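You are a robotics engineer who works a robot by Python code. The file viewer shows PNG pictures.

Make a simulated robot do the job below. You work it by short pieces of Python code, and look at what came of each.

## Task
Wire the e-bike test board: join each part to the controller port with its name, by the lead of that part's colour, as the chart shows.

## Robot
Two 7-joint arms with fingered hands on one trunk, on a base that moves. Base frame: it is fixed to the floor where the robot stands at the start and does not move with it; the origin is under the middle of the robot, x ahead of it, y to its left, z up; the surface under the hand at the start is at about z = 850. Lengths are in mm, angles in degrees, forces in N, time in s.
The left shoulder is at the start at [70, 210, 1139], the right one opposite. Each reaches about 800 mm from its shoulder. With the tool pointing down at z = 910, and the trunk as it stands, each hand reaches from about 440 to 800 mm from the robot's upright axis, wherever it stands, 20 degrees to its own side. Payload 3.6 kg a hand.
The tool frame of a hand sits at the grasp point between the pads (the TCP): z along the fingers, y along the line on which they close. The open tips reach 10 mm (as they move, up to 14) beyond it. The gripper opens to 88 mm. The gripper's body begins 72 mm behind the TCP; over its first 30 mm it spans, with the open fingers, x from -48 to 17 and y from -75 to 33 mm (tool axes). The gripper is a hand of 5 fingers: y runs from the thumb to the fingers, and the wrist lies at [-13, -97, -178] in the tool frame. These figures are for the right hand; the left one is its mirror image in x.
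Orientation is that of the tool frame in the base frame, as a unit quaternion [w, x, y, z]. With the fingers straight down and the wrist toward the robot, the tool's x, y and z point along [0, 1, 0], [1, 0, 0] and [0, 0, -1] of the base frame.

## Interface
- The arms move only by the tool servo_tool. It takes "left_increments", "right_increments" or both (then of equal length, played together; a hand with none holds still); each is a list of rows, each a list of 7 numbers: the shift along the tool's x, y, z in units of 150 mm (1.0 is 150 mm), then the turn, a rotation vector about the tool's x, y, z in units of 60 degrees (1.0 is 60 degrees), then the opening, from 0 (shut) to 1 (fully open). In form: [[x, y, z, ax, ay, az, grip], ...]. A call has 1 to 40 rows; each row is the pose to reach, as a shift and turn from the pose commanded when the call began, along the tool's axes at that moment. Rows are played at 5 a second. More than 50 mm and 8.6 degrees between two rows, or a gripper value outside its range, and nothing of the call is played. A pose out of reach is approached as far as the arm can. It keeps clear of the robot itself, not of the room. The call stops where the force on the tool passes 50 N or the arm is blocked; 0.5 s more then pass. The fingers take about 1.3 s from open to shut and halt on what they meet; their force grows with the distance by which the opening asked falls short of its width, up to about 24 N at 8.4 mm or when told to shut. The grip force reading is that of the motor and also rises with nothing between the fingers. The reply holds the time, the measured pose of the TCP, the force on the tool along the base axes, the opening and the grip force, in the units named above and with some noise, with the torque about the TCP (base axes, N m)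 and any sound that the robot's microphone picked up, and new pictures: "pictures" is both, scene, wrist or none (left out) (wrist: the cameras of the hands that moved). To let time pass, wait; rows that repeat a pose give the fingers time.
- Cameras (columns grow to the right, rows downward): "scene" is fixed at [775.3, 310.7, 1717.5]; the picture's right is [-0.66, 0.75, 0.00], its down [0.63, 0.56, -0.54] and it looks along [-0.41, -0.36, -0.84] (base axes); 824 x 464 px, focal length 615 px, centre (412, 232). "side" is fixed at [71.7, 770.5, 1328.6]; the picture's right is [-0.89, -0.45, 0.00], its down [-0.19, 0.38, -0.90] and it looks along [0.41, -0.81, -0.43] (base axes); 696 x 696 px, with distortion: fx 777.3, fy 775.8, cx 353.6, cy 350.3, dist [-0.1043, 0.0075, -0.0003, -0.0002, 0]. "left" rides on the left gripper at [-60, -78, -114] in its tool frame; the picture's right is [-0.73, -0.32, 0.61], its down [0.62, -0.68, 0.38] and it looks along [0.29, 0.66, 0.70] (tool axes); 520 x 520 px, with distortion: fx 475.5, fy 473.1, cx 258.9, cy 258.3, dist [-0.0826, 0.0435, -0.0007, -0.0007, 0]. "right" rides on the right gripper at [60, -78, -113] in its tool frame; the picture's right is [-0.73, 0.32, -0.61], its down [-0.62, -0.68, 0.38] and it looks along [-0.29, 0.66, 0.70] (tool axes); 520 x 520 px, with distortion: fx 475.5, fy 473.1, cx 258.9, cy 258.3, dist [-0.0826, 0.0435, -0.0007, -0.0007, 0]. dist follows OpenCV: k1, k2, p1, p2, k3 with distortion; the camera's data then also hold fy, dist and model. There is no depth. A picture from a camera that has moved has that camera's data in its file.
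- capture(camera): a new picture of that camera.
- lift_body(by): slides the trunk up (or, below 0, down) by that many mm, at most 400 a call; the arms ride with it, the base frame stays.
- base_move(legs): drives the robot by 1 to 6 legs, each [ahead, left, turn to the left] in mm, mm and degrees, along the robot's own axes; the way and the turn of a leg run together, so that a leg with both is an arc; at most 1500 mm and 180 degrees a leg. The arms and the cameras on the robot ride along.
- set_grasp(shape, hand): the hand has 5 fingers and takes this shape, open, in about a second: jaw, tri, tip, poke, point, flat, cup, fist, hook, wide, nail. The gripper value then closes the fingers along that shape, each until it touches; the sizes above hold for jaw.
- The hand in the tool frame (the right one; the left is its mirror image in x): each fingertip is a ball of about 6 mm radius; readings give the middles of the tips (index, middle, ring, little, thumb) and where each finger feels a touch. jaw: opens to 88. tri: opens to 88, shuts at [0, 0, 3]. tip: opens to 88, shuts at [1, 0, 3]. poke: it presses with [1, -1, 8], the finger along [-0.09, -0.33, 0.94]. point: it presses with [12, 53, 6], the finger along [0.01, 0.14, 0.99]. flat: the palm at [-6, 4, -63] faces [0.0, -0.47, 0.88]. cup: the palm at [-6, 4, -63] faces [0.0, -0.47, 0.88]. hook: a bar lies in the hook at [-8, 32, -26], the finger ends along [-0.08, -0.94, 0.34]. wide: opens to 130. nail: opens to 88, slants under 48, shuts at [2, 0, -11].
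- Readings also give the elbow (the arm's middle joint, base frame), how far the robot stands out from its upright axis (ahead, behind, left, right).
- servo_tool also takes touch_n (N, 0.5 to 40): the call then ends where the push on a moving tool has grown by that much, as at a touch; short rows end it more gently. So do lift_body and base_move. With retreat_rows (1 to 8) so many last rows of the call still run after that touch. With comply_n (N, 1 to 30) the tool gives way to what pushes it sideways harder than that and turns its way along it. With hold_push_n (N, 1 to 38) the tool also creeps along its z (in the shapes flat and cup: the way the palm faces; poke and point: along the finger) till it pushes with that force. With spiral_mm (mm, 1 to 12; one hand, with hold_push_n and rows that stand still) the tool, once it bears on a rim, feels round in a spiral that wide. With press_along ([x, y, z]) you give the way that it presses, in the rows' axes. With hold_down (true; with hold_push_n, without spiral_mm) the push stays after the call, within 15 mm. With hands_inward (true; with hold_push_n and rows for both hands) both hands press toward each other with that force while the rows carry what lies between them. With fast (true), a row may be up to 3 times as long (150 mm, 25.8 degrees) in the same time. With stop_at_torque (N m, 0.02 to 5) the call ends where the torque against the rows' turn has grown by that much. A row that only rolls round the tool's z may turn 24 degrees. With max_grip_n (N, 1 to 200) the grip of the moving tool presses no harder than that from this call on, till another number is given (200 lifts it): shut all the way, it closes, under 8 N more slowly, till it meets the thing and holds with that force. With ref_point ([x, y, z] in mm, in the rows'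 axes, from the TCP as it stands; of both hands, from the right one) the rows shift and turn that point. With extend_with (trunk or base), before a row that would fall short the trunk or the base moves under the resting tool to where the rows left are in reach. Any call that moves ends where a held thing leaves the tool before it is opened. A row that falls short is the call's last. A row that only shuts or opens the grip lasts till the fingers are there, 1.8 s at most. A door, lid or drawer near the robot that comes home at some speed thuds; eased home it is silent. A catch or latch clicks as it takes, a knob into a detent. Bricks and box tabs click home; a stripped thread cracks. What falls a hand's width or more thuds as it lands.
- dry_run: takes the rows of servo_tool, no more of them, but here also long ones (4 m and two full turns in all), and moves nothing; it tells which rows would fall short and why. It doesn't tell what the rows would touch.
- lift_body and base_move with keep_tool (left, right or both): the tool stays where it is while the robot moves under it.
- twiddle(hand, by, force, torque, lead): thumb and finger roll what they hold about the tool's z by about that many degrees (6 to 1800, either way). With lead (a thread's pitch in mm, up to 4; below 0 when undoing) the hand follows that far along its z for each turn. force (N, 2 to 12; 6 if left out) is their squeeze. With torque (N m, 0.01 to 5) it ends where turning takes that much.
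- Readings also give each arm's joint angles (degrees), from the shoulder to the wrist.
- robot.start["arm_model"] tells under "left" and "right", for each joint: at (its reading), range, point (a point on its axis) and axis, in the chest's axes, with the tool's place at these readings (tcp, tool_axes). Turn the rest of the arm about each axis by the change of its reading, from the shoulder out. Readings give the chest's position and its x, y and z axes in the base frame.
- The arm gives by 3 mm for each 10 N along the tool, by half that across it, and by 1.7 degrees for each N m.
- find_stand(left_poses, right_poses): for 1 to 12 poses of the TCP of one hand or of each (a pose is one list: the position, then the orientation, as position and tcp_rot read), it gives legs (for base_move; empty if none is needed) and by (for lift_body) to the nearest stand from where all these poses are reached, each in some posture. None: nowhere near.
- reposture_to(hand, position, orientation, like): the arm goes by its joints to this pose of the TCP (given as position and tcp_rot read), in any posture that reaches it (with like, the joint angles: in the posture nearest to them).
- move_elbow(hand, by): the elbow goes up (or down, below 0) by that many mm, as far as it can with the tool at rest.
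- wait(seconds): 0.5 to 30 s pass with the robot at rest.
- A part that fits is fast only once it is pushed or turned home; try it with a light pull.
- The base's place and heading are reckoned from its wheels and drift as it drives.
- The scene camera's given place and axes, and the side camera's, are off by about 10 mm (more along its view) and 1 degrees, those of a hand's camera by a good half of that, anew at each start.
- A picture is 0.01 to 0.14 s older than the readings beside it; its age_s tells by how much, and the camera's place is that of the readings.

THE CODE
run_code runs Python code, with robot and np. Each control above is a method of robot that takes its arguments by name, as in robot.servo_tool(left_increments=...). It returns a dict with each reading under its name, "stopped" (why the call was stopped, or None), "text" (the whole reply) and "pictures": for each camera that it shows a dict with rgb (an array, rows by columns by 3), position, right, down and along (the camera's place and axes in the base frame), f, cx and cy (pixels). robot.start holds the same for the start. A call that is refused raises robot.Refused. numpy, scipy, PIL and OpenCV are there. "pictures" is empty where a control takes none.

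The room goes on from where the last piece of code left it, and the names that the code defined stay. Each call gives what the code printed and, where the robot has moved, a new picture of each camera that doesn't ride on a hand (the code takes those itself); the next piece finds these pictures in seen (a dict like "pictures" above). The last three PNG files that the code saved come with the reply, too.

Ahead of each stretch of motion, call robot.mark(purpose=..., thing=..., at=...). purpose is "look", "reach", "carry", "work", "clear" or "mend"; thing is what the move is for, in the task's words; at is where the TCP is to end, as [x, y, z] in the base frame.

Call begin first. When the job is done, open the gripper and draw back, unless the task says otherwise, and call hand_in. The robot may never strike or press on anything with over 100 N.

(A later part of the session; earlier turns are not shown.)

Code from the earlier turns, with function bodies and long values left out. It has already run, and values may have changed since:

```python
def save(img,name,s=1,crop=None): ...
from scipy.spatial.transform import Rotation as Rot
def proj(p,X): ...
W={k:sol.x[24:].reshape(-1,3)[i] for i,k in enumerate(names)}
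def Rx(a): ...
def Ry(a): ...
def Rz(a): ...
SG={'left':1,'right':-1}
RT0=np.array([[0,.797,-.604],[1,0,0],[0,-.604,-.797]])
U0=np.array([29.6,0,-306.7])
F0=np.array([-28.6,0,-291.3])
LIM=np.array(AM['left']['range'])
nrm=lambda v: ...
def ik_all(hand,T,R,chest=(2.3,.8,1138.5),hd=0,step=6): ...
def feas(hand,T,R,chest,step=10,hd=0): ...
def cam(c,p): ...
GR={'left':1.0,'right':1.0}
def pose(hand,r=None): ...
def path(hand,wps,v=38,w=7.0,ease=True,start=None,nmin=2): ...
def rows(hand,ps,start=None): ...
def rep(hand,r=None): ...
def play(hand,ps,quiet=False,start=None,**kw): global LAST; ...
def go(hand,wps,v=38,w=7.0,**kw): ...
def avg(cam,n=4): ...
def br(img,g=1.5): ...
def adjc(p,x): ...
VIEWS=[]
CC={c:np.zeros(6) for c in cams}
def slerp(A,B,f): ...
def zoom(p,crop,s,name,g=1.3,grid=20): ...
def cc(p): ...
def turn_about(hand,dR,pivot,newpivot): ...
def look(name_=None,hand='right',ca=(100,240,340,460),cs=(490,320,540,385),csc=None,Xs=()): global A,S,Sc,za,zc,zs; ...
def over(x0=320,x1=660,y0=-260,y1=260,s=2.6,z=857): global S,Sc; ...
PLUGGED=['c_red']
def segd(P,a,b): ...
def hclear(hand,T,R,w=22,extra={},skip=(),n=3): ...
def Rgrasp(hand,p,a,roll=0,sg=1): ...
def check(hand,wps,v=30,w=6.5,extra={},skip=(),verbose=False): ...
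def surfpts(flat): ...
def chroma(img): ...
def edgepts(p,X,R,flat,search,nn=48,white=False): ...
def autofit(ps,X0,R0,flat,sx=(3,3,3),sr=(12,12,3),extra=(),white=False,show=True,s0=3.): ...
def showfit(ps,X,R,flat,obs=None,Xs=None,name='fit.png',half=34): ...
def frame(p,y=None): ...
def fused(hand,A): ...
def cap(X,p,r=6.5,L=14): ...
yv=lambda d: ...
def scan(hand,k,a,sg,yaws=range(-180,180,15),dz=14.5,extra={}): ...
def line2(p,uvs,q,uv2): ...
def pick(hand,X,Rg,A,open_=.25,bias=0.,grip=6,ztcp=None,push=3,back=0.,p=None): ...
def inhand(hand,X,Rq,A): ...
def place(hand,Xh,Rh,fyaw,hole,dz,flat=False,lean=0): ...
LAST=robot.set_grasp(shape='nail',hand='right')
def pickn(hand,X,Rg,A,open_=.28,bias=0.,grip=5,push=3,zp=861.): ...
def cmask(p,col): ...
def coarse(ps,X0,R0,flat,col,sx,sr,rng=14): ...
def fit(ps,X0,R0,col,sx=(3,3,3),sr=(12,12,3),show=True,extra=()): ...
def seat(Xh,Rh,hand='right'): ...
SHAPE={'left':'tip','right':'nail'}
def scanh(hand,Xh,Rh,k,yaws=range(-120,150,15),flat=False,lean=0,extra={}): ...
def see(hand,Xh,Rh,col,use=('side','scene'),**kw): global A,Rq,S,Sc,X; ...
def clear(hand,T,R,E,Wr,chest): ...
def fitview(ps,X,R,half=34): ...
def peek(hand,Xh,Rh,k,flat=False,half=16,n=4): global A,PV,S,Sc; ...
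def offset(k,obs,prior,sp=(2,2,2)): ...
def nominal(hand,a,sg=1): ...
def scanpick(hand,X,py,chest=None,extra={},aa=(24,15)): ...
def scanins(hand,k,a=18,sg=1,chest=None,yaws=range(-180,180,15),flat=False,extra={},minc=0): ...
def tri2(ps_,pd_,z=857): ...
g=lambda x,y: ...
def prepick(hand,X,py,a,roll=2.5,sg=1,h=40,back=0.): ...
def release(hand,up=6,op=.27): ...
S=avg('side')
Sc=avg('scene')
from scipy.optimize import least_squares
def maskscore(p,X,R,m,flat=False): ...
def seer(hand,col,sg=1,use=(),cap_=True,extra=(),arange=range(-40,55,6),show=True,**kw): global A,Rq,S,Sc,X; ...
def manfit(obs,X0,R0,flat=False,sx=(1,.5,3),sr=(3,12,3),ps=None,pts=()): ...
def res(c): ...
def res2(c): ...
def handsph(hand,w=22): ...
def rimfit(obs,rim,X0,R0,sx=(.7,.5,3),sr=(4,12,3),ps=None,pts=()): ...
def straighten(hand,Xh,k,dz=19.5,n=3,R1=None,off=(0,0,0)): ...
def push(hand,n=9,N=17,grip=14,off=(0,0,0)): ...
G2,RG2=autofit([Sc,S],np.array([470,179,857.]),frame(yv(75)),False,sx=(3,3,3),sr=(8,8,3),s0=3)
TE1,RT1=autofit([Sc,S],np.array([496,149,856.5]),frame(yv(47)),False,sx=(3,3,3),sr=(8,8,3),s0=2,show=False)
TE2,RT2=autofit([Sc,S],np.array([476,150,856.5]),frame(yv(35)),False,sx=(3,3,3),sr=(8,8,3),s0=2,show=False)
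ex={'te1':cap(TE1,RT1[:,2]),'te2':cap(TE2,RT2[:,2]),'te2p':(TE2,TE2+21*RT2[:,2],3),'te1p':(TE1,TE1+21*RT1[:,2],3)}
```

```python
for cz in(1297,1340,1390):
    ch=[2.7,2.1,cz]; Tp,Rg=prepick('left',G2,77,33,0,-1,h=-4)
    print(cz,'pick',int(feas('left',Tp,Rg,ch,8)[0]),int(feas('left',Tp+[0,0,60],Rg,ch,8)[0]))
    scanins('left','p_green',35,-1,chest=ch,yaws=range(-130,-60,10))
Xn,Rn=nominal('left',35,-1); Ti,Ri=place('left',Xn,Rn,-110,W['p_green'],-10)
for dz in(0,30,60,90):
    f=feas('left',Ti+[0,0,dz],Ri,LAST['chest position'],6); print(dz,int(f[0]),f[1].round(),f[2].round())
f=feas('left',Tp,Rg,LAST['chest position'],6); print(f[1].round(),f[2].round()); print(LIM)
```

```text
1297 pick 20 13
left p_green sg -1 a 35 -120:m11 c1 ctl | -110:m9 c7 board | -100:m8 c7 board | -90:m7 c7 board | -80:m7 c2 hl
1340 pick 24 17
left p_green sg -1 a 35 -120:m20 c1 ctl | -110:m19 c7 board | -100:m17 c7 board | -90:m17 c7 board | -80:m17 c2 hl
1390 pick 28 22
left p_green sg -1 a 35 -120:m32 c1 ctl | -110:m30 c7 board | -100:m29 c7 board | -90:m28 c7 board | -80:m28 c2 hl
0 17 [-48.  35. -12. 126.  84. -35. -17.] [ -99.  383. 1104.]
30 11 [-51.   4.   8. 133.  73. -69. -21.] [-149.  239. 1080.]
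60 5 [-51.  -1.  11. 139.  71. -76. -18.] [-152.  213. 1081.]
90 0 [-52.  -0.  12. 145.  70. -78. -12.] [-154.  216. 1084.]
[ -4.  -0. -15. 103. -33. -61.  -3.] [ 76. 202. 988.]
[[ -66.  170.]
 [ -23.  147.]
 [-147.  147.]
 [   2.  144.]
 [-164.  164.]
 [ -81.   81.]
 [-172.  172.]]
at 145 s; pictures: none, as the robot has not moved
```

```python
hand='right'; T,R=pose(hand); fw=nrm(R[:,2]*[1,1,0])
robot.mark(purpose='clear',thing='green plug',at=list(T-fw*18+[0,0,110]))
play(hand,[(T+[0,0,4],R,0),(T+[0,0,7],R,.14),(T+[0,0,7],R,.22),(T-fw*8+[0,0,13],R,.22),(T-fw*18+[0,0,25],R,.22)])
LAST=robot.lift_body(by=85); rep('right'); rep('left')
LAST=robot.set_grasp(shape='nail',hand='left'); GR['left']=1.; SHAPE['left']='nail'; rep('left'); print(LAST['left_fingertips'])
```

```text
t 146.7 right pos [287.9, 141.4, 920.9] F [-0.2, -0.3, -0.1] M [-0.02, 0.02, -0.02] w 19.5 gf 0.0 q [-3.2, -0.9, -80.5, 99.4, -66.5, -68.7, -4.2] chest 1297.1 stopped None
   > right joints allow a turn about the tool's z of: [40.0, -30.0]
t 148.3 right pos [288.5, 142.7, 1004.9] F [-0.3, -0.6, 0.1] M [0.0, -0.01, -0.02] w 19.5 gf 0.1 q [-3.0, -0.9, -80.7, 99.0, -66.6, -68.8, -3.8] chest 1381.5 stopped None
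t 148.3 left pos [390.5, 242.7, 1316.3] F [-0.3, -0.5, -0.1] M [-0.01, 0.01, 0.02] w 87.9 gf 0.1 q [-0.6, 121.8, 18.7, 141.3, 88.6, -56.5, 67.3] chest 1381.5 stopped None
t 149.2 left pos [390.6, 242.9, 1316.8] F [1.4, 0.2, -1.2] M [-0.03, 0.01, -0.02] w 87.9 gf 0.0 q [-0.5, 121.8, 18.8, 141.2, 88.8, -56.6, 67.2] chest 1381.3 stopped None
[[0.5, 48.6, 2.0], [7.7, -3.1, -40.2], [21.1, -5.6, -46.1], [30.6, -6.0, -51.3], [0.1, -49.9, 0.7]]
at 149 s; pictures: scene, side
```

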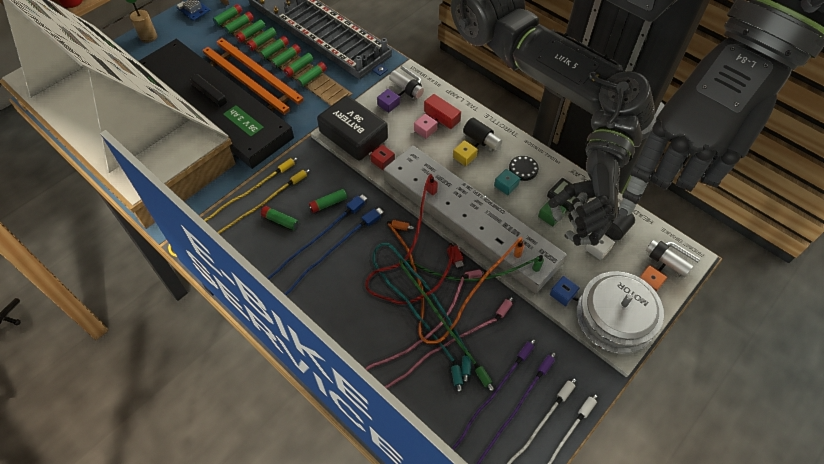

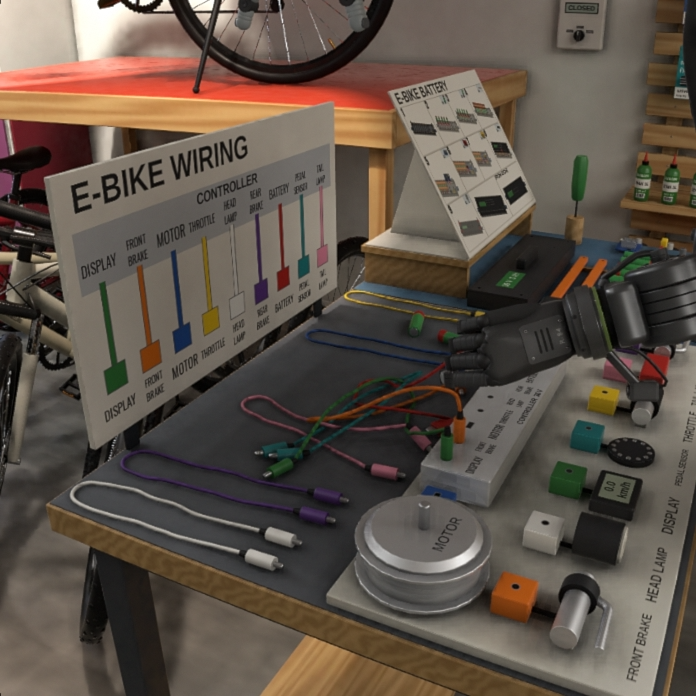

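```python
def pad(ps,n): return ps+[ps[-1]]*(n-len(ps))
def play2(pl,pr,dry=False,**kw):
    global LAST
    n=max(len(pl),len(pr)); a=dict(left_increments=rows('left',pad(pl,n)),right_increments=rows('right',pad(pr,n)))
    if dry: print(n,robot.dry_run(**a)['text'].split('\n')[0:3]); return
    LAST=robot.servo_tool(**a,**kw); GR['left']=pl[-1][2]; GR['right']=pr[-1][2]; rep('left'); rep('right')
Tr,Rr=pose('right'); Tl,Rl=pose('left')
Rpark=Rgrasp('right',yv(115),20,2.5)
wr=[(np.array([345,60,1035.]),slerp(Rr,Rpark,.35),.25),(np.array([385,-190,1040.]),Rpark,.28)]
Tp,Rg=prepick('left',G2,77,33,0,-1,h=36,back=1)
wl=[(np.array([440,235,1130.]),slerp(Rl,Rg,.4),.5),(Tp+[0,0,60],Rg,.26),(Tp,Rg,.26)]
check('right',wr,32,6.5); check('left',wl,30,6.5,ex)
pl=path('left',wl,28,6.5); pr=path('right',wr,34,6.5); play2(pl,pr,dry=True)
for m,q,E,Wr in ik_all('left',Tp,Rg,LAST['chest position'],0,15): print(int(m),q.round(),E.round())
```

```text
margin [5, 5, 12, 12, 11, 10, 9, 10, 7, 8, 8, 9, 11, 14, 17, 19]
clear [((62.4, 'cord_c_green'), 0), ((68.1, 'cord_c_green'), 1), ((74.7, 'cord_c_orange'), 2), ((85.0, 'cord_c_orange'), 3)]
16 every row is in reach
margin [2, 1, 1, 1, 3, 4, 7, 10, 8, 5, 6, 9, 14, 18, 19, 22, 24]
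clear [((28.7, 'te2'), 16), ((38.1, 'te2'), 15), ((58.7, 'te2'), 14), ((85.4, 'cord_c_orange'), 13)]
17 left hand would fall short: row 10, 11, 12, 13, 14, 15, 16, 17 (row 10: joint 1, 2 at its end (1 is at the shoulder); short by 10.0 mm and 1.0 degrees; another posture of the arm reaches the last pose; with extend_with the robot looks for a place from which the rows are in reach)
18 ['left hand would fall short: row 11, 12, 13, 14, 15, 16, 17, 18 (row 11: joint 1, 2 at its end (1 is at the shoulder); short by 21.0 mm and 2.0 degrees; another posture of the arm reaches the last pose; with extend_with the robot looks for a place from which the rows are in reach)', 'left fingertips at the last pose, as now bent (base frame): [[520.0, 176.0, 888.0], [466.0, 172.0, 927.0], [464.0, 180.0, 939.0], [465.0, 185.0, 950.0], [423.0, 198.0, 889.0]]', 'right fingertips at the last pose, as now bent (base frame): [[399.0, -186.0, 1049.0], [391.0, -211.0, 1075.0], [395.0, -226.0, 1076.0], [398.0, -236.0, 1079.0], [371.0, -201.0, 1051.0]]']
22 [ -4.  -0. -15.  93. -36. -54.   3.] [  77.  202. 1074.]
20 [ -0.  10. -26.  93. -32. -60.  14.] [  96.  250. 1077.]
15 [  6.  19. -38.  93. -27. -66.  25.] [ 123.  293. 1089.]
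12 [ -6. -11.  -5.  93. -39. -47.  -9.] [  69.  152. 1079.]
10 [ 14.  26. -52.  93. -21. -70.  36.] [ 156.  326. 1109.]
10 [   6.   19.  -38.   93.  153.   66. -155.] [ 123.  293. 1089.]
7 [  71.   23. -134.   93.   14.  -74.   92.] [ 337.  313. 1267.]
7 [ 25.  32. -68.  93. -14. -74.  47.] [ 194.  349. 1136.]
5 [  -0.   10.  -26.   93.  148.   60. -166.] [  96.  250. 1077.]
5 [  61.   30. -119.   93.    7.  -76.   81.] [ 308.  340. 1235.]
5 [ 37.  34. -85.  93.  -7. -76.  58.] [ 234.  359. 1167.]
4 [  14.   26.  -52.   93.  159.   70. -144.] [ 156.  326. 1109.]
4 [  50.   33. -103.   93.    0.  -76.   70.] [ 273.  356. 1201.]
1 [ -6. -21.   5.  93. -40. -40. -21.] [  70.  102. 1093.]
1 [ -6. -21.   5.  93. 140.  40. 159.] [  70.  102. 1093.]
0 [ -6. -11.  -5.  93. 141.  47. 171.] [  69.  152. 1079.]
0 [  78.   15. -147.   93.   21.  -70.  104.] [ 359.  275. 1295.]
0 [  78.   15. -147.   93. -159.   70.  -76.] [ 359.  275. 1295.]
-1 [  71.   23. -134.   93. -166.   74.  -88.] [ 337.  313. 1267.]
-1 [  25.   32.  -68.   93.  166.   74. -133.] [ 194.  349. 1136.]
-5 [  -4.   -0.  -15.   93.  144.   54. -177.] [  77.  202. 1074.]
-8 [  61.   30. -119.   93. -173.   76.  -99.] [ 308.  340. 1235.]
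-8 [  37.   34.  -85.   93.  173.   76. -122.] [ 234.  359. 1167.]
-8 [ -3. -32.  17.  93. -38. -33. -36.] [  82.   57. 1115.]
-8 [ -3. -32.  17.  93. 142.  33. 144.] [  82.   57. 1115.]
-11 [  83.    5. -159.   93.   27.  -66.  115.] [ 370.  230. 1317.]
-11 [  83.    5. -159.   93. -153.   66.  -65.] [ 370.  230. 1317.]
-13 [ 82. -36. 157.  93.  40. -40. 161.] [ 318.   39. 1321.]
-13 [  82.  -36.  157.   93. -140.   40.  -19.] [ 318.   39. 1321.]
at 149 s; pictures: scene, side
```

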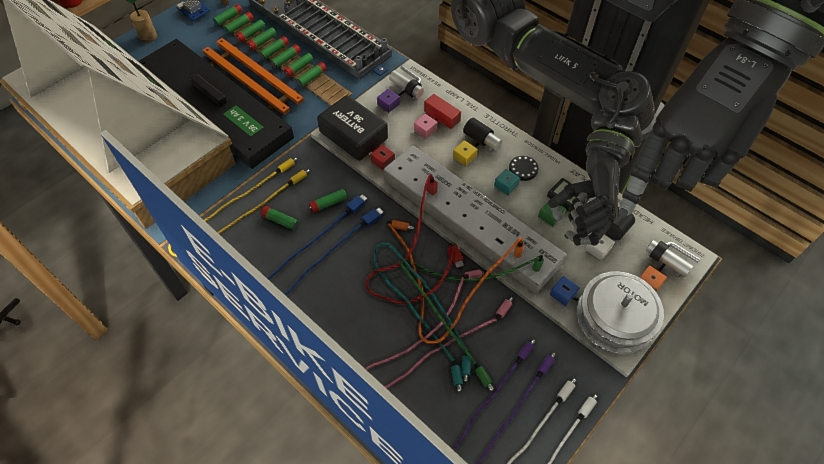

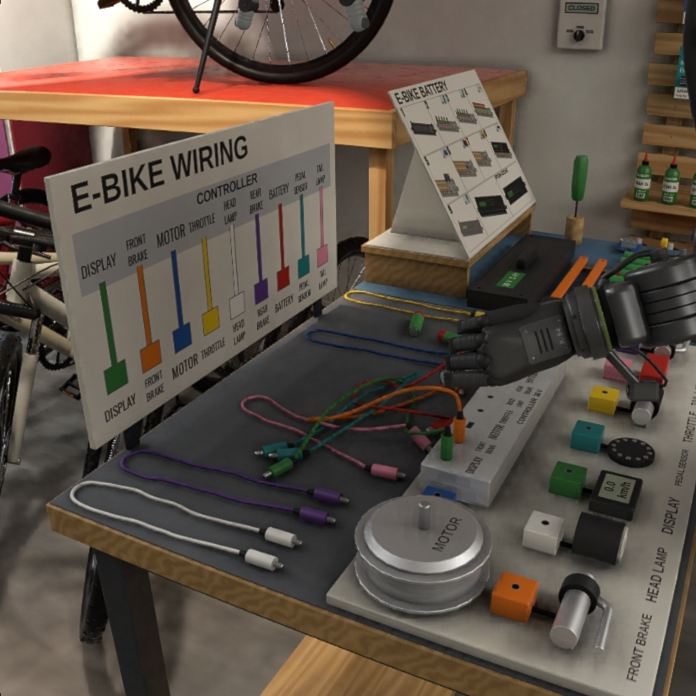

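```python
def fk(hand,q,chest=None):
    chest=np.array(chest if chest is not None else LAST['chest position']); g=SG[hand]; q=np.radians(q)
    M=Ry(-q[0])@Rx(g*q[1])@Rz(g*q[2]); S_=np.array([67.7,g*210.3,.3]); E=S_+M@U0; M2=M@Ry(-q[3]); Wr=E+M2@F0
    R=M2@Rz(g*q[4])@Ry(-q[5])@Rz(g*q[6])@RT0
    return Wr-R@np.array([g*12.6,-96.9,-177.8])+chest,R,E+chest,Wr+chest
q0=np.array(LAST['left_joint angles']); print(fk('left',q0)[0],pose('left')[0])
Tq=Tp+[-10,10,90]; f=feas('left',Tq,Rg,LAST['chest position'],4); q1=f[1]; print(int(f[0]),q1.round())
for s in np.linspace(0,1,11):
    T_,R_,E_,W_=fk('left',q0+(q1-q0)*s); print(T_.round(),E_.round(),W_.round(),hclear('left',T_,R_,88,{},(),1))
```

```text
[ 388.88  242.   1317.2 ] [ 390.6  242.9 1316.8]
15 [ -6.  -5. -11. 113. -31. -66. -14.]
[ 389.  242. 1317.] [  99.  467. 1551.] [ 293.  255. 1495.] [(238.9, 'chart')]
[ 423.  272. 1310.] [ 100.  499. 1489.] [ 307.  292. 1476.] [(215.2, 'chart')]
[ 452.  303. 1291.] [ 100.  515. 1422.] [ 319.  323. 1444.] [(187.7, 'chart')]
[ 474.  333. 1260.] [  98.  517. 1353.] [ 330.  346. 1402.] [(158.3, 'chart')]
[ 489.  354. 1217.] [  94.  503. 1285.] [ 338.  357. 1353.] [(130.7, 'chart')]
[ 497.  364. 1167.] [  90.  474. 1222.] [ 344.  353. 1301.] [(111.8, 'chart')]
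[ 497.  359. 1113.] [  84.  432. 1167.] [ 348.  335. 1249.] [(102.1, 'chart')]
[ 492.  338. 1062.] [  79.  379. 1123.] [ 350.  301. 1202.] [(94.9, 'chart')]
[ 483.  302. 1020.] [  73.  317. 1092.] [ 350.  255. 1165.] [(96.4, 'chart')]
[472. 254. 990.] [  69.  250. 1076.] [ 349.  198. 1141.] [(105.5, 'chart')]
[462. 197. 978.] [  65.  181. 1075.] [ 348.  134. 1134.] [(103.1, 'motor')]
at 149 s; pictures: none, as the robot has not moved
```

```python
robot.mark(purpose='clear',thing='right hand out of the way',at=[385,-190,1040])
go('right',wr,36,7)
hand='left'
robot.mark(purpose='reach',thing='second green plug',at=list(Tp-[0,0,40]))
def R2q(R):
    q=Rot.from_matrix(R).as_quat(); return [float(q[3]),float(q[0]),float(q[1]),float(q[2])]
LAST=robot.reposture_to(hand='left',position=[float(v) for v in Tq],orientation=R2q(Rg),like=[float(v) for v in q1]); rep('left')
A0=avg('left',4); print(check('left',[(Tp,Rg,.26)],25,6.5,ex))
save(br(A0['rgb']),'a.png',1.8)
```

```text
t 153.2 right pos [383.3, -193.0, 1039.5] F [0.0, -0.3, -0.1] M [0.0, -0.01, -0.01] w 23.0 gf 0.0 q [-7.1, 44.8, -7.9, 125.4, 58.0, -66.4, 11.0] chest 1382.6 stopped None
   > right joints allow a turn about the tool's z of: [40.0, -180.0]
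t 157.5 left pos [461.8, 197.5, 978.8] F [-0.1, 0.1, -0.7] M [0.02, 0.01, 0.02] w 87.9 gf 0.0 q [-5.9, -1.3, -13.3, 113.0, -30.5, -67.7, -10.5] chest 1381.7 stopped None
margin [17, 18, 18, 21, 23, 24]
clear [((28.7, 'te2'), 5), ((35.3, 'te2'), 4), ((49.9, 'te2'), 3), ((66.6, 'cord_c_orange'), 2)]
6 every row is in reach
True
at 158 s; pictures: scene, side, a.png
```

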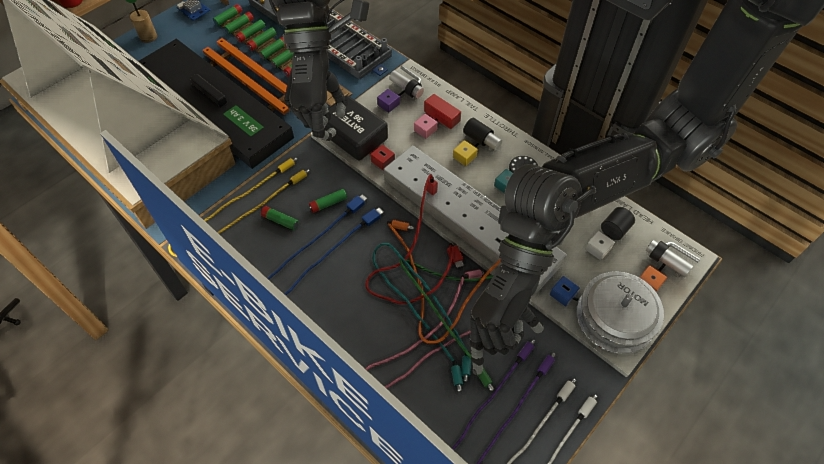

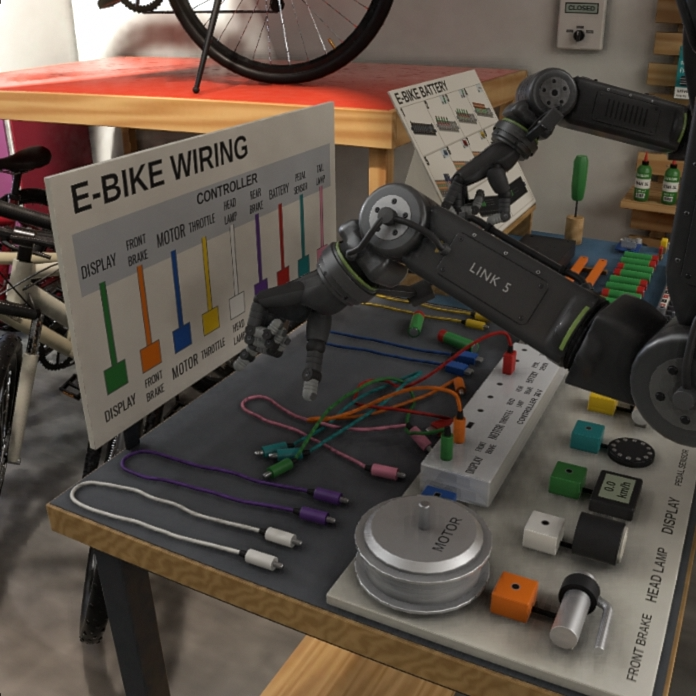

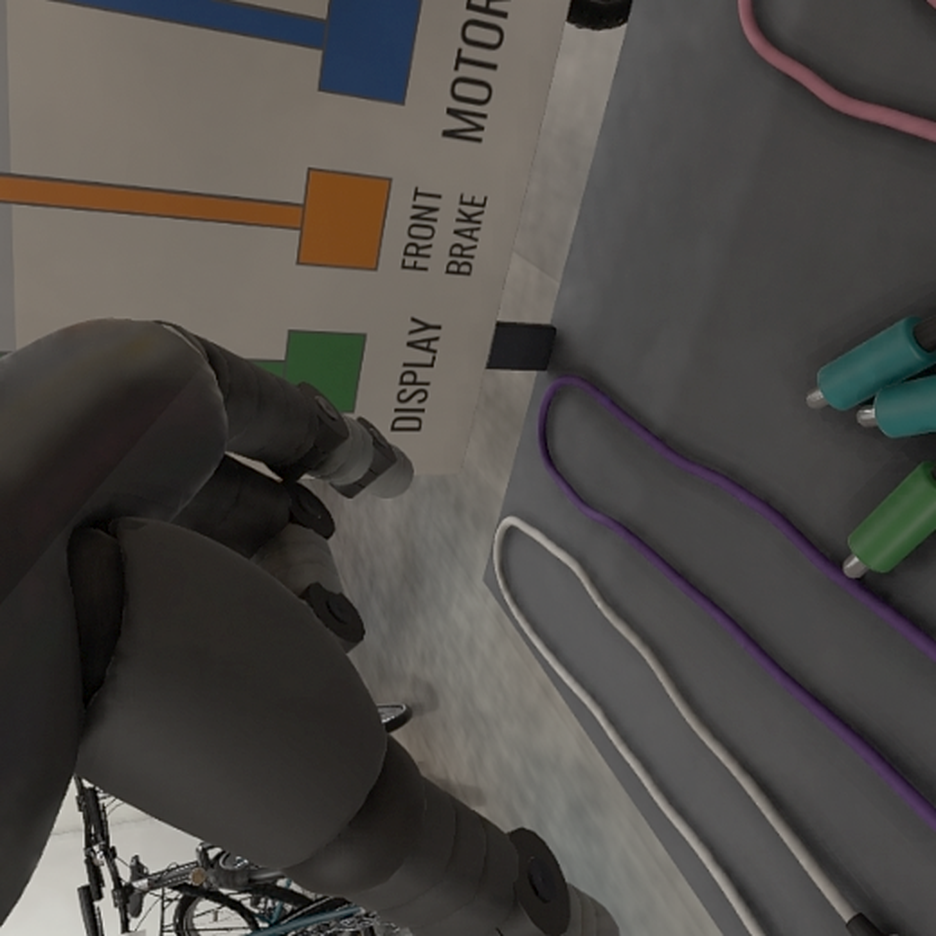

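```python
go('left',[(Tp,Rg,.26)],25,6.5)
A=avg('left',4); print(LAST['left_fingertips']); save(br(A['rgb']),'a.png',2.4)
o0={'ch5':(308,168),'ch6':(391,178),'ch7':(377,269),'ch4':(297,263),'ch1':(288,330),'ch2':(366,333),'ch8':(319,90),'ch11':(405,104)}
for k_,u in o0.items(): print(k_,(proj(cc(A0),W[k_])+.5)*1.8-.5-u)
for k_ in W:
    if k_[:2]=='ch': print(k_,((proj(cc(A),W[k_])+.5)*2.4-.5).round(),end=' ')
print([((proj(cc(A),x_+24*r_[:,2])+.5)*2.4-.5).round() for x_,r_ in((G2,RG2),(TE1,RT1),(TE2,RT2))])
print([((proj(cc(A),A['T']+A['R']@t_)+.5)*2.4-.5).round() for t_ in A['tips']])
```

```text
t 159.3 left pos [471.3, 186.1, 887.1] F [1.1, 0.3, 0.3] M [0.03, 0.01, 0.02] w 24.4 gf 0.6 q [0.3, 11.2, -27.7, 93.9, -30.7, -61.2, 14.6] chest 1381.9 stopped None
   > left joints allow a turn about the tool's z of: [150.0, -60.0]
[[-1.9, 17.0, -9.7], [7.9, -3.8, -40.5], [20.8, -5.5, -47.1], [31.6, -5.8, -52.1], [-0.8, -19.3, -12.2]]
ch5 [2.83 1.03]
ch6 [ 2.71 -0.6 ]
ch7 [ 2.32 -1.03]
ch4 [ 4.57 -0.15]
ch1 [ 4.91 -0.47]
ch2 [2.04 0.48]
ch8 [1.35 1.  ]
ch11 [ 1.6  -0.09]
ch0 [ 15. 606.] ch1 [  9. 483.] ch2 [139. 487.] ch3 [142. 601.] ch4 [  7. 381.] ch5 [ -4. 236.] ch6 [145. 247.] ch7 [142. 387.] ch8 [ -7. 112.] ch9 [ -7. -72.] ch10 [154. -36.] ch11 [147. 131.] chy0 [ -19. -216.] chy1 [ -37. -463.] chy2 [ 155. -392.] chy3 [ 153. -173.] [array([748., 905.]), array([711., 604.]), array([751., 643.])]
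[array([531., 748.]), array([335., 860.]), array([211., 926.]), array([109., 974.]), array([603., 985.])]
at 159 s; pictures: scene, side, a.png
```

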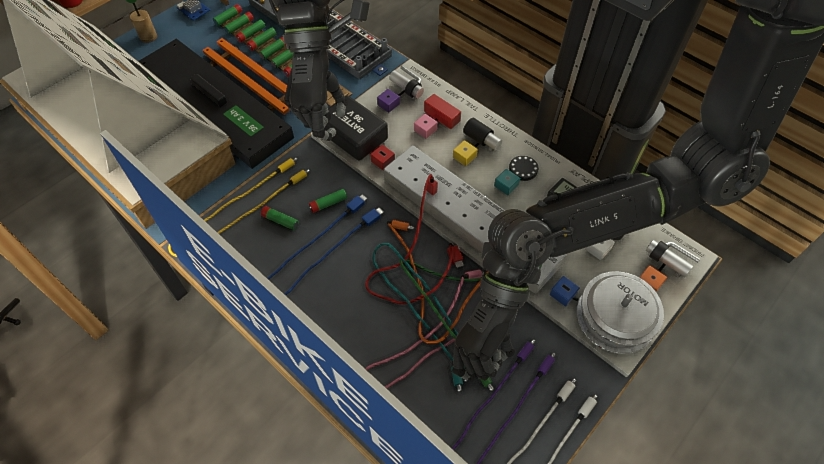

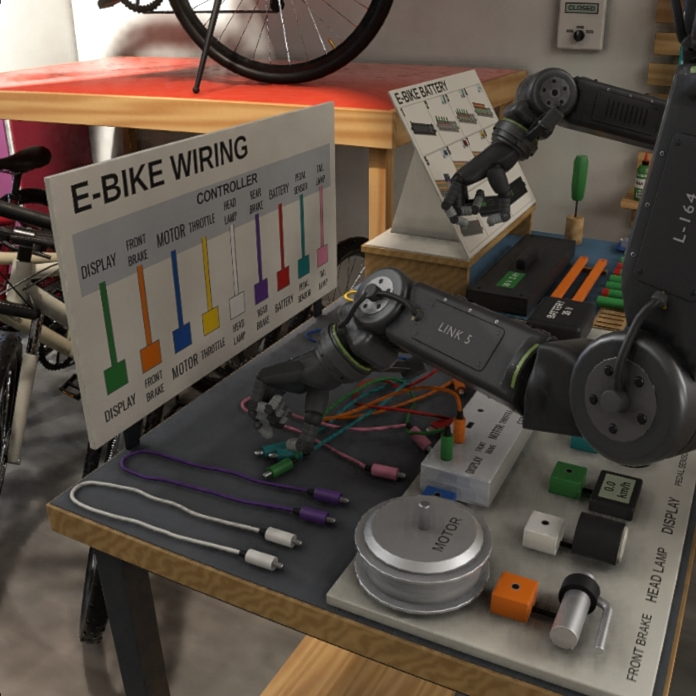

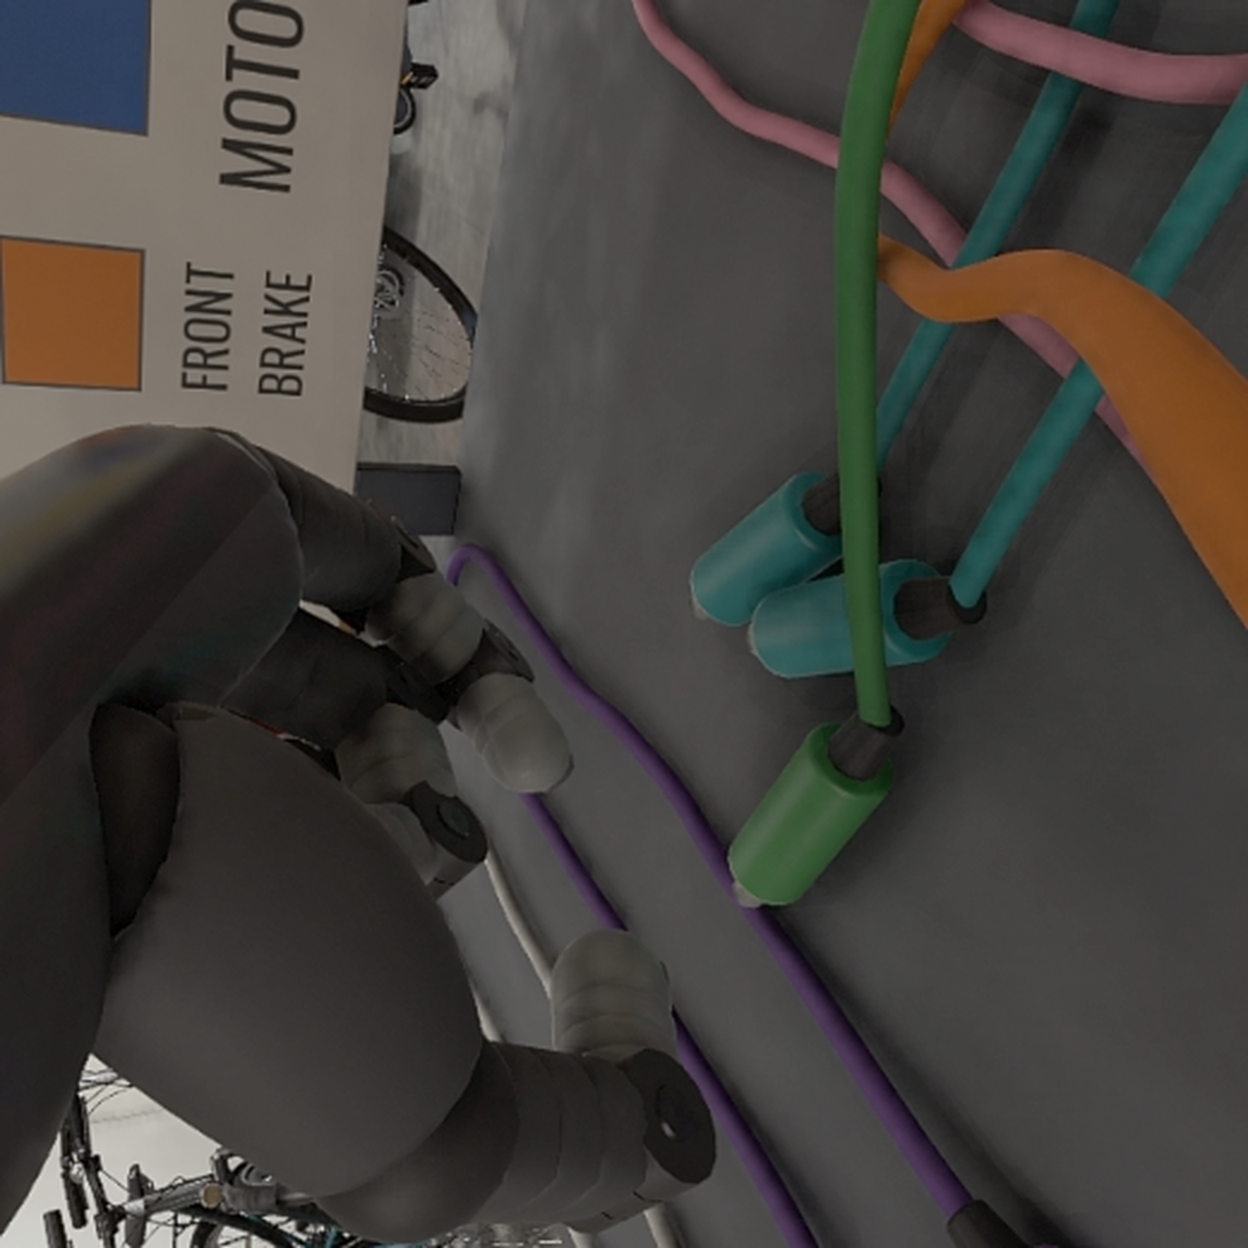

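```python
u0=lambda u:(np.array(u)+.5)/1.8-.5; u1=lambda u:(np.array(u)+.5)/2.4-.5
OB=[(A0,[(W[k_],u0(u),1.) for k_,u in o0.items()]+[(G2+23*RG2[:,2],u0((848,574)),1.5),(TE1+23*RT1[:,2],u0((811,402)),1.5),(TE2+23*RT2[:,2],u0((862,417)),1.5)]),
    (A,[(W['ch6'],u1((143,251)),1.),(W['ch7'],u1((140,390)),1.),(W['ch5'],u1((0,237)),1.5),(W['ch11'],u1((147,134)),1.),(A['T']+A['R']@A['tips'][0],u1((527,748)),1.5),(A['T']+A['R']@A['tips'][4],u1((610,986)),1.5),(G2-14.2*RG2[:,2],u1((850,757)),2),(TE2-14.2*RT2[:,2],u1((913,610)),2)])]
c0=CC['left'].copy()
def res(x):
    r=list((x[:3]-c0[:3])/2.5)+list((x[3:6]-c0[3:])/.3)
    for j,(p,ob) in enumerate(OB):
        e=x[6+6*j:12+6*j]; r+=list(e[:3]/.5)+list(e[3:]/.12); c=adjc(p,x[:6]+e)
        for Y,u,s in ob: r+=list((proj(c,Y)-u)/s)
    return r
s=least_squares(res,np.r_[c0,np.zeros(12)],loss='soft_l1'); print(s.x[:6],c0,np.round(s.fun,1)); CC['left']=s.x[:6]
S=avg('side');Sc=avg('scene')
X,Rq=autofit([A,S],G2,RG2,False,sx=(1,1.5,1.5),sr=(5,3,3),s0=2); print(np.degrees(np.arctan2(Rq[1,2],Rq[0,2])))
for roll in(-4,0,4):
    Rg_=Rgrasp('left',yv(76),33,roll,-1); print(roll,(A['tips'][[0,4]]@Rg_.T)[:,2])
```

```text
[ 1.62 -4.19 -4.4  -0.39 -1.1  -0.25] [ 1.25 -4.48 -4.17 -0.28 -1.01 -0.31] [ 0.2  0.1 -0.1 -0.4 -0.3  0.2  0.1 -0.   0.7  0.2 -0.3  0.4  0.2  0.6  0.2 -0.2 -0.1 -0.4  1.1 -0.   1.2 -0.2 -0.4  0.4 -0.5  0.6 -0.4  0.1 -0.4 -0.5  1.5
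 -1.7 -1.7  0.3 -0.   0.1 -0.8 -0.4  0.2 -0.3  0.1 -0.7  0.4 -0.5 -1.3  0.3 -0.3  0.2  0.2  0.2 -3.3 -0.5  1.1  1.4  2.   0.4]
autofit [ 0.11 -0.98  0.22  1.22  2.11  0.01] n [42, 22] medres 0.48 X [471.41 180.4  855.92] axis [ 0.34  0.94 -0.04] tip [479.65 202.92 854.9 ]
69.9086233231034
-4 [8.27 8.43]
0 [7.1 9.8]
4 [ 5.9  11.12]
at 159 s; pictures: fit.png
```

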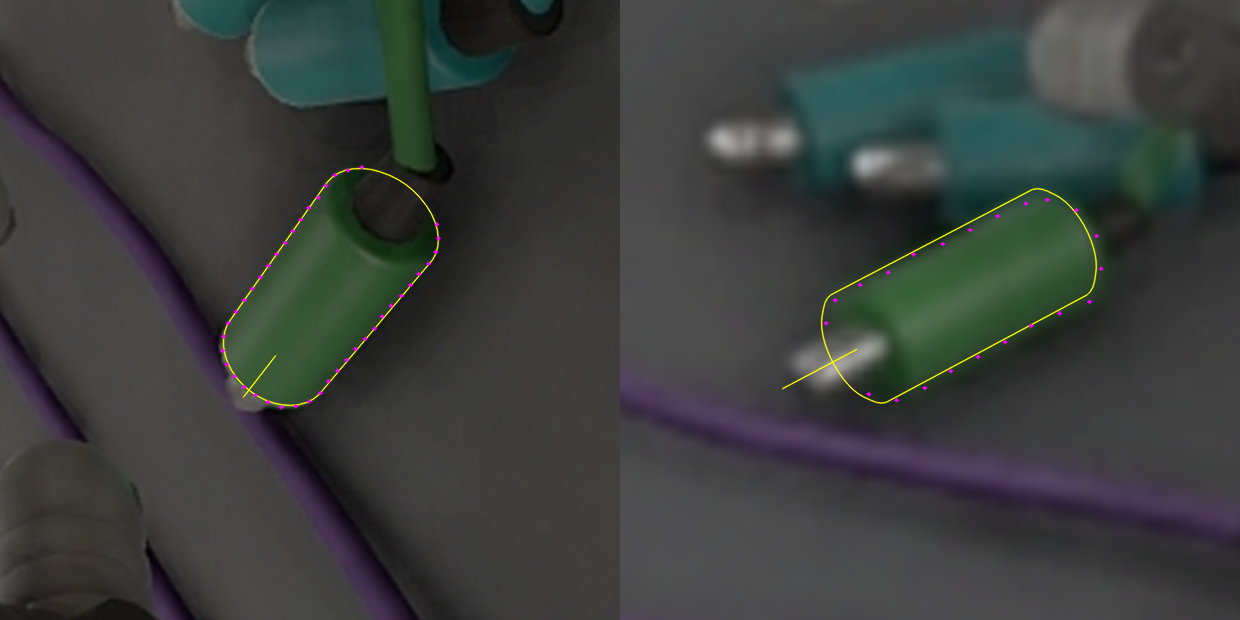

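```python
Rg=Rgrasp('left',yv(76),33,-3.5,-1); Xg=np.array([471.1,180.4,856.5])-yv(70)*2
pickn(hand,Xg,Rg,A,open_=.26,bias=.9)
print(LAST['left_fingertips'])
T,R=pose(hand)
robot.mark(purpose='carry',thing='second green plug',at=[175,80,915])
play(hand,[(T+[0,0,8],R,0),(T+[0,0,16],R,0),(T+[0,0,26],R,0)],max_grip_n=7)
print(LAST['left_fingertips'])
Xh,Rh=seer(hand,'green',sg=-1,use=('side',),arange=range(21,48,6))
```

```text
t 162.0 left pos [473.6, 183.4, 849.3] F [-0.2, 1.2, 3.0] M [-0.04, -0.02, -0.02] w 22.4 gf 0.0 q [1.5, 13.1, -32.1, 85.1, -35.8, -53.0, 26.8] chest 1381.6 stopped None
   > left_mean force: [0.31, 0.14, 0.82]
   > left_touch: [[-3.4, 32.8, -17.0], -, -, -, [-6.5, -14.2, -5.3]]
   > right_mean force: [-0.14, 0.07, -0.01]
   > left joints allow a turn about the tool's z of: [150.0, -60.0]
t 163.4 left pos [474.0, 183.3, 849.1] F [0.4, 0.8, 2.4] M [-0.04, 0.0, -0.03] w 9.2 gf 5.3 q [1.6, 13.1, -32.1, 85.0, -35.8, -52.9, 26.7] chest 1381.6 stopped None
   > left_mean force: [0.7, -0.06, 3.23]
   > left_touch: [[-3.5, 4.9, -7.4], -, -, -, [-2.9, -7.9, -11.0]]
   > right_mean force: [0.28, 0.23, 0.0]
   > left joints allow a turn about the tool's z of: [150.0, -60.0]
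[[-2.5, 8.8, -11.2], [6.7, -3.4, -43.0], [21.4, -6.4, -48.9], [29.7, -7.2, -54.9], [-1.6, -13.0, -12.9]]
t 164.5 left pos [472.8, 184.5, 874.3] F [0.6, 0.4, 0.0] M [-0.02, -0.04, -0.01] w 7.6 gf 3.1 q [0.8, 14.2, -31.6, 91.3, -33.0, -56.9, 22.9] chest 1381.5 stopped None
   > left_touch: [[-1.9, 4.5, -9.9], -, -, -, [-2.3, -8.3, -11.0]]
   > left joints allow a turn about the tool's z of: [160.0, -60.0]
[[-2.9, 9.4, -10.2], [6.4, -2.6, -46.4], [20.8, -4.9, -52.2], [30.6, -6.0, -57.0], [-1.6, -13.0, -12.9]]
coarse a,s (33, 2)
autofit [-2.04 -0.13  1.93  1.6  -0.03 -0.  ] n [23, 15] medres 0.69 X [469.43 181.01 880.62] axis [ 0.21  0.98 -0.01] tip [474.53 204.46 880.44]
a 32.9 tips along pin [-4.11 -3.75] plug axis beyond tips [0.31 3.76]
[-0.07 -2.03 -7.71] [ 0.84 -0.03  0.54] lean 89.6
at 165 s; pictures: scene, side, fit.png
```

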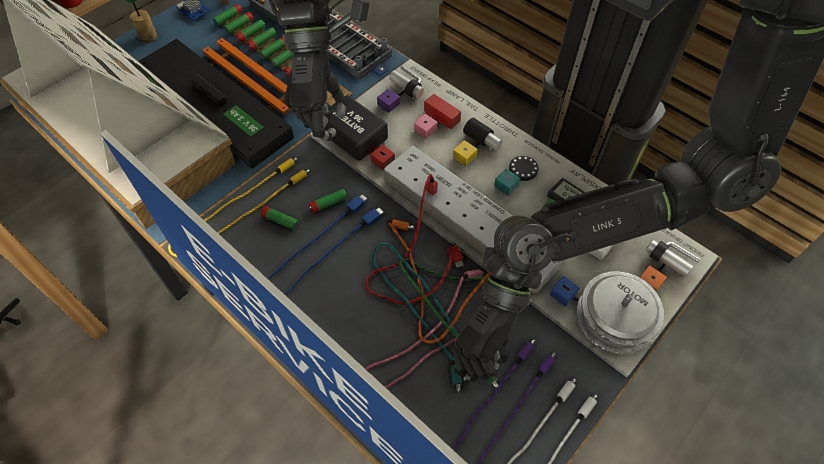

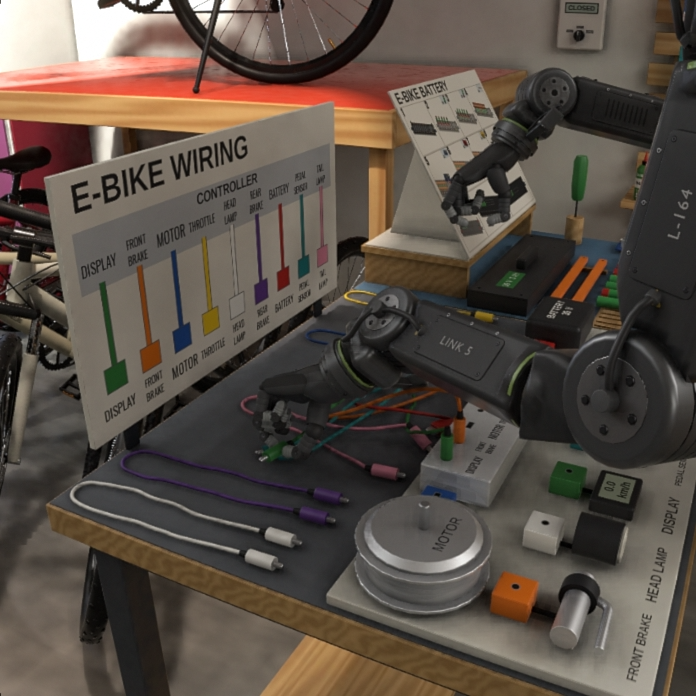

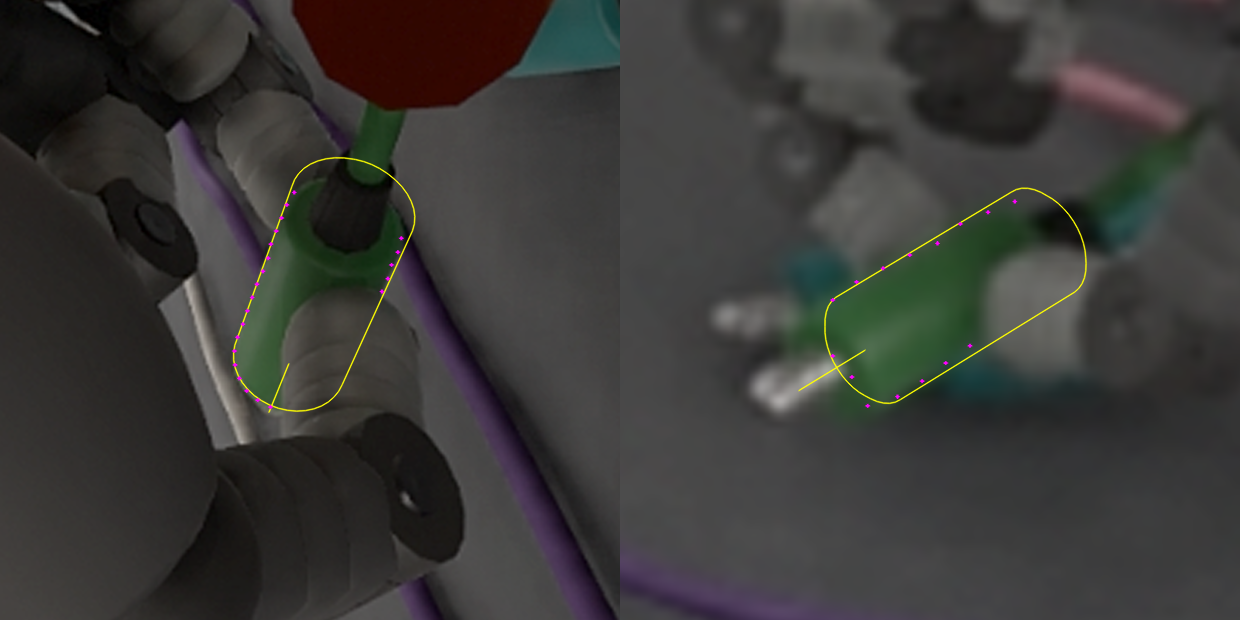

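```python
save(br(A['rgb']),'a.png',1.6)
Z3=zoom(S,(250,350,510,500),5,'c.png',1.6)
Z2=zoom(Sc,(400,220,580,400),5,'b.png',1.6)
print(cc(A)['position'],proj(cc(S),cc(A)['position']),proj(cc(Sc),cc(A)['position']))
```

```text
[366.71  89.88 934.05] [400.98 390.71] [485.51 267.5 ]
at 165 s; pictures: a.png, c.png, b.png
```

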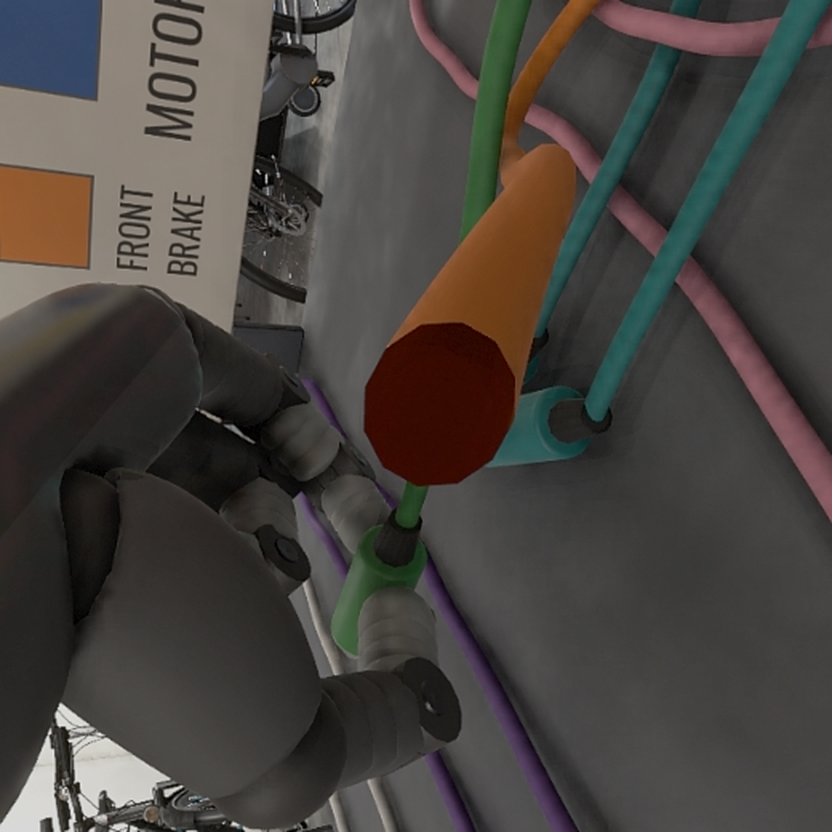

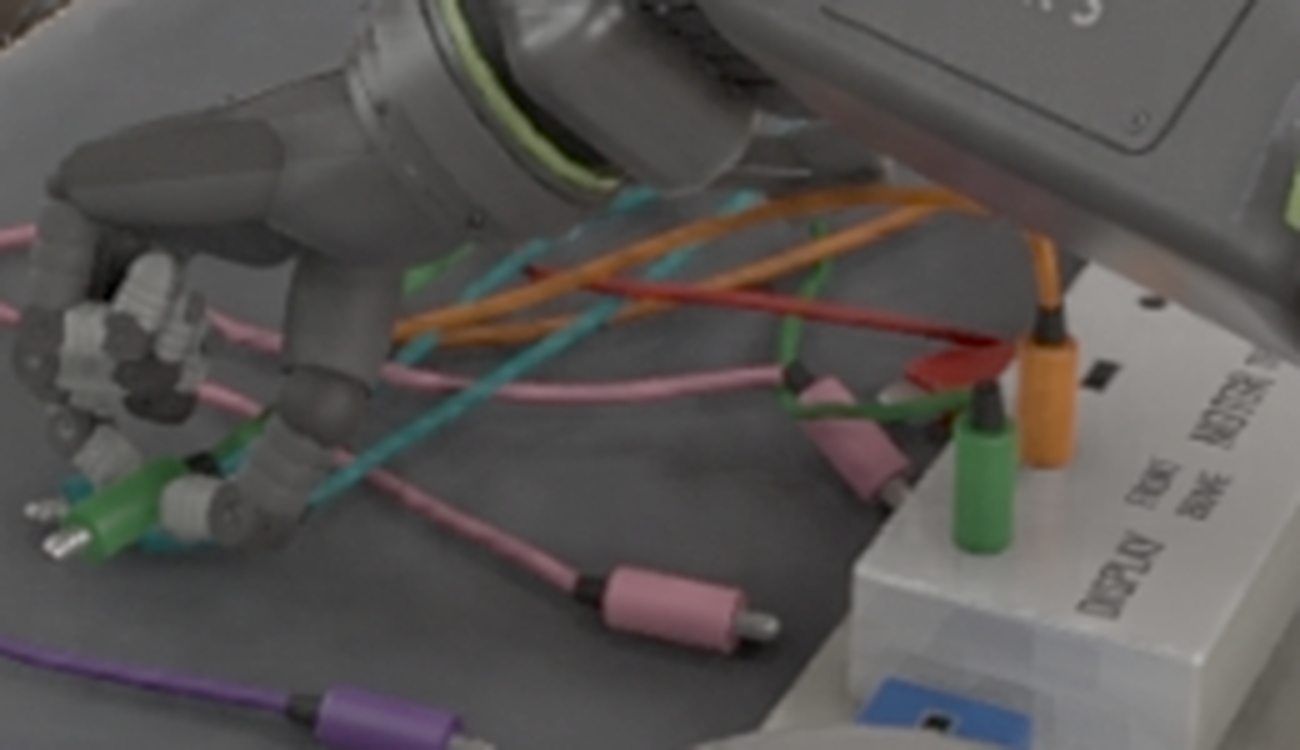

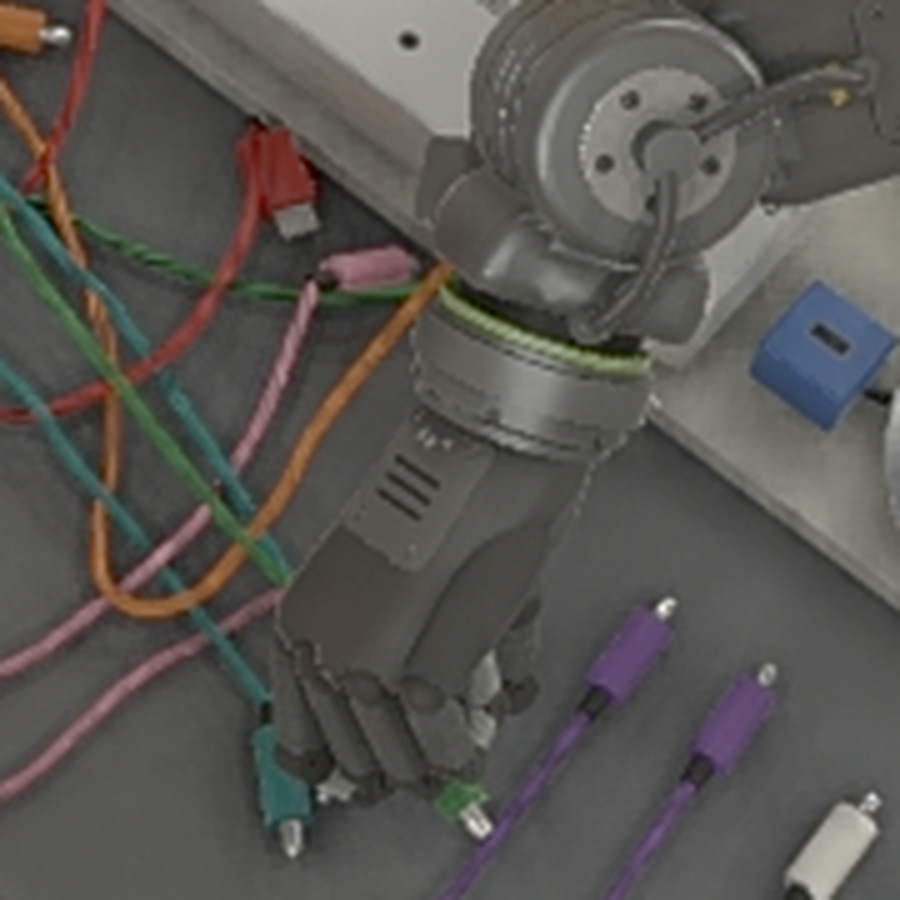

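```python
X,Rq=autofit([A,S,Sc],X+Rq[:,2]*4,Rq,False,sx=(1.5,1,3),sr=(4,6,3),s0=2)
Xh,Rh=inhand(hand,X,Rq,A); seat(Xh,Rh,hand); print(Xh,Rh[:,2])
k='p_green'
scanh(hand,Xh,Rh,k,range(-130,-60,10),lean=2)
Ti,Ri=place(hand,Xh,Rh,-100,W[k],14,lean=2)
T,R=pose(hand)
wps=[(T+[-10,0,70],slerp(R,Ri,.15),0),(np.array([370,150,1015.]),slerp(R,Ri,.55),0),(np.array([240,105,1010.]),slerp(R,Ri,.95),0),(Ti+[5,0,30],Ri,0),(Ti,Ri,0)]
print(Ti); check(hand,wps,26,6.5)
```

```text
autofit [-0.63  0.99 -0.46 -5.1  -3.64 -0.05] n [29, 17, 8] medres 0.64 X [471.16 184.24 879.99] axis [ 0.3   0.95 -0.07] tip [478.34 207.09 878.33]
a 36.7 tips along pin [-6.79 -8.57] plug axis beyond tips [1.16 3.21]
[ 2.57 -1.19 -5.21] [0.8  0.05 0.6 ]
    -130 28 [(0.0, 'ctl'), (16.9, 'board'), (25.7, 'motor')]
    -120 26 [(5.2, 'ctl'), (16.9, 'board'), (26.9, 'mat')]
    -110 24 [(13.1, 'ctl'), (16.9, 'board'), (24.6, 'p_white')]
    -100 23 [(16.9, 'board'), (18.9, 'p_white'), (23.0, 'ctl')]
    -90 22 [(14.7, 'p_white'), (16.9, 'board'), (20.1, 'hl')]
    -80 22 [(13.2, 'hl'), (13.7, 'p_white'), (16.9, 'board')]
    -70 23 [(8.6, 'hl'), (13.5, 'p_white'), (15.6, 'disp')]
[177.41  80.74 921.81]
margin [27, 25, 20, 18, 17, 19, 16, 13, 10, 8, 7, 6, 6, 7, 9, 12, 15, 19, 23, 25]
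clear [((27.8, 'p_green'), 19), ((33.7, 'ctl'), 18), ((37.8, 'cord_c_orange'), 0), ((41.7, 'ctl'), 17)]
20 every row is in reach
at 165 s; pictures: scene, side, fit.png
```

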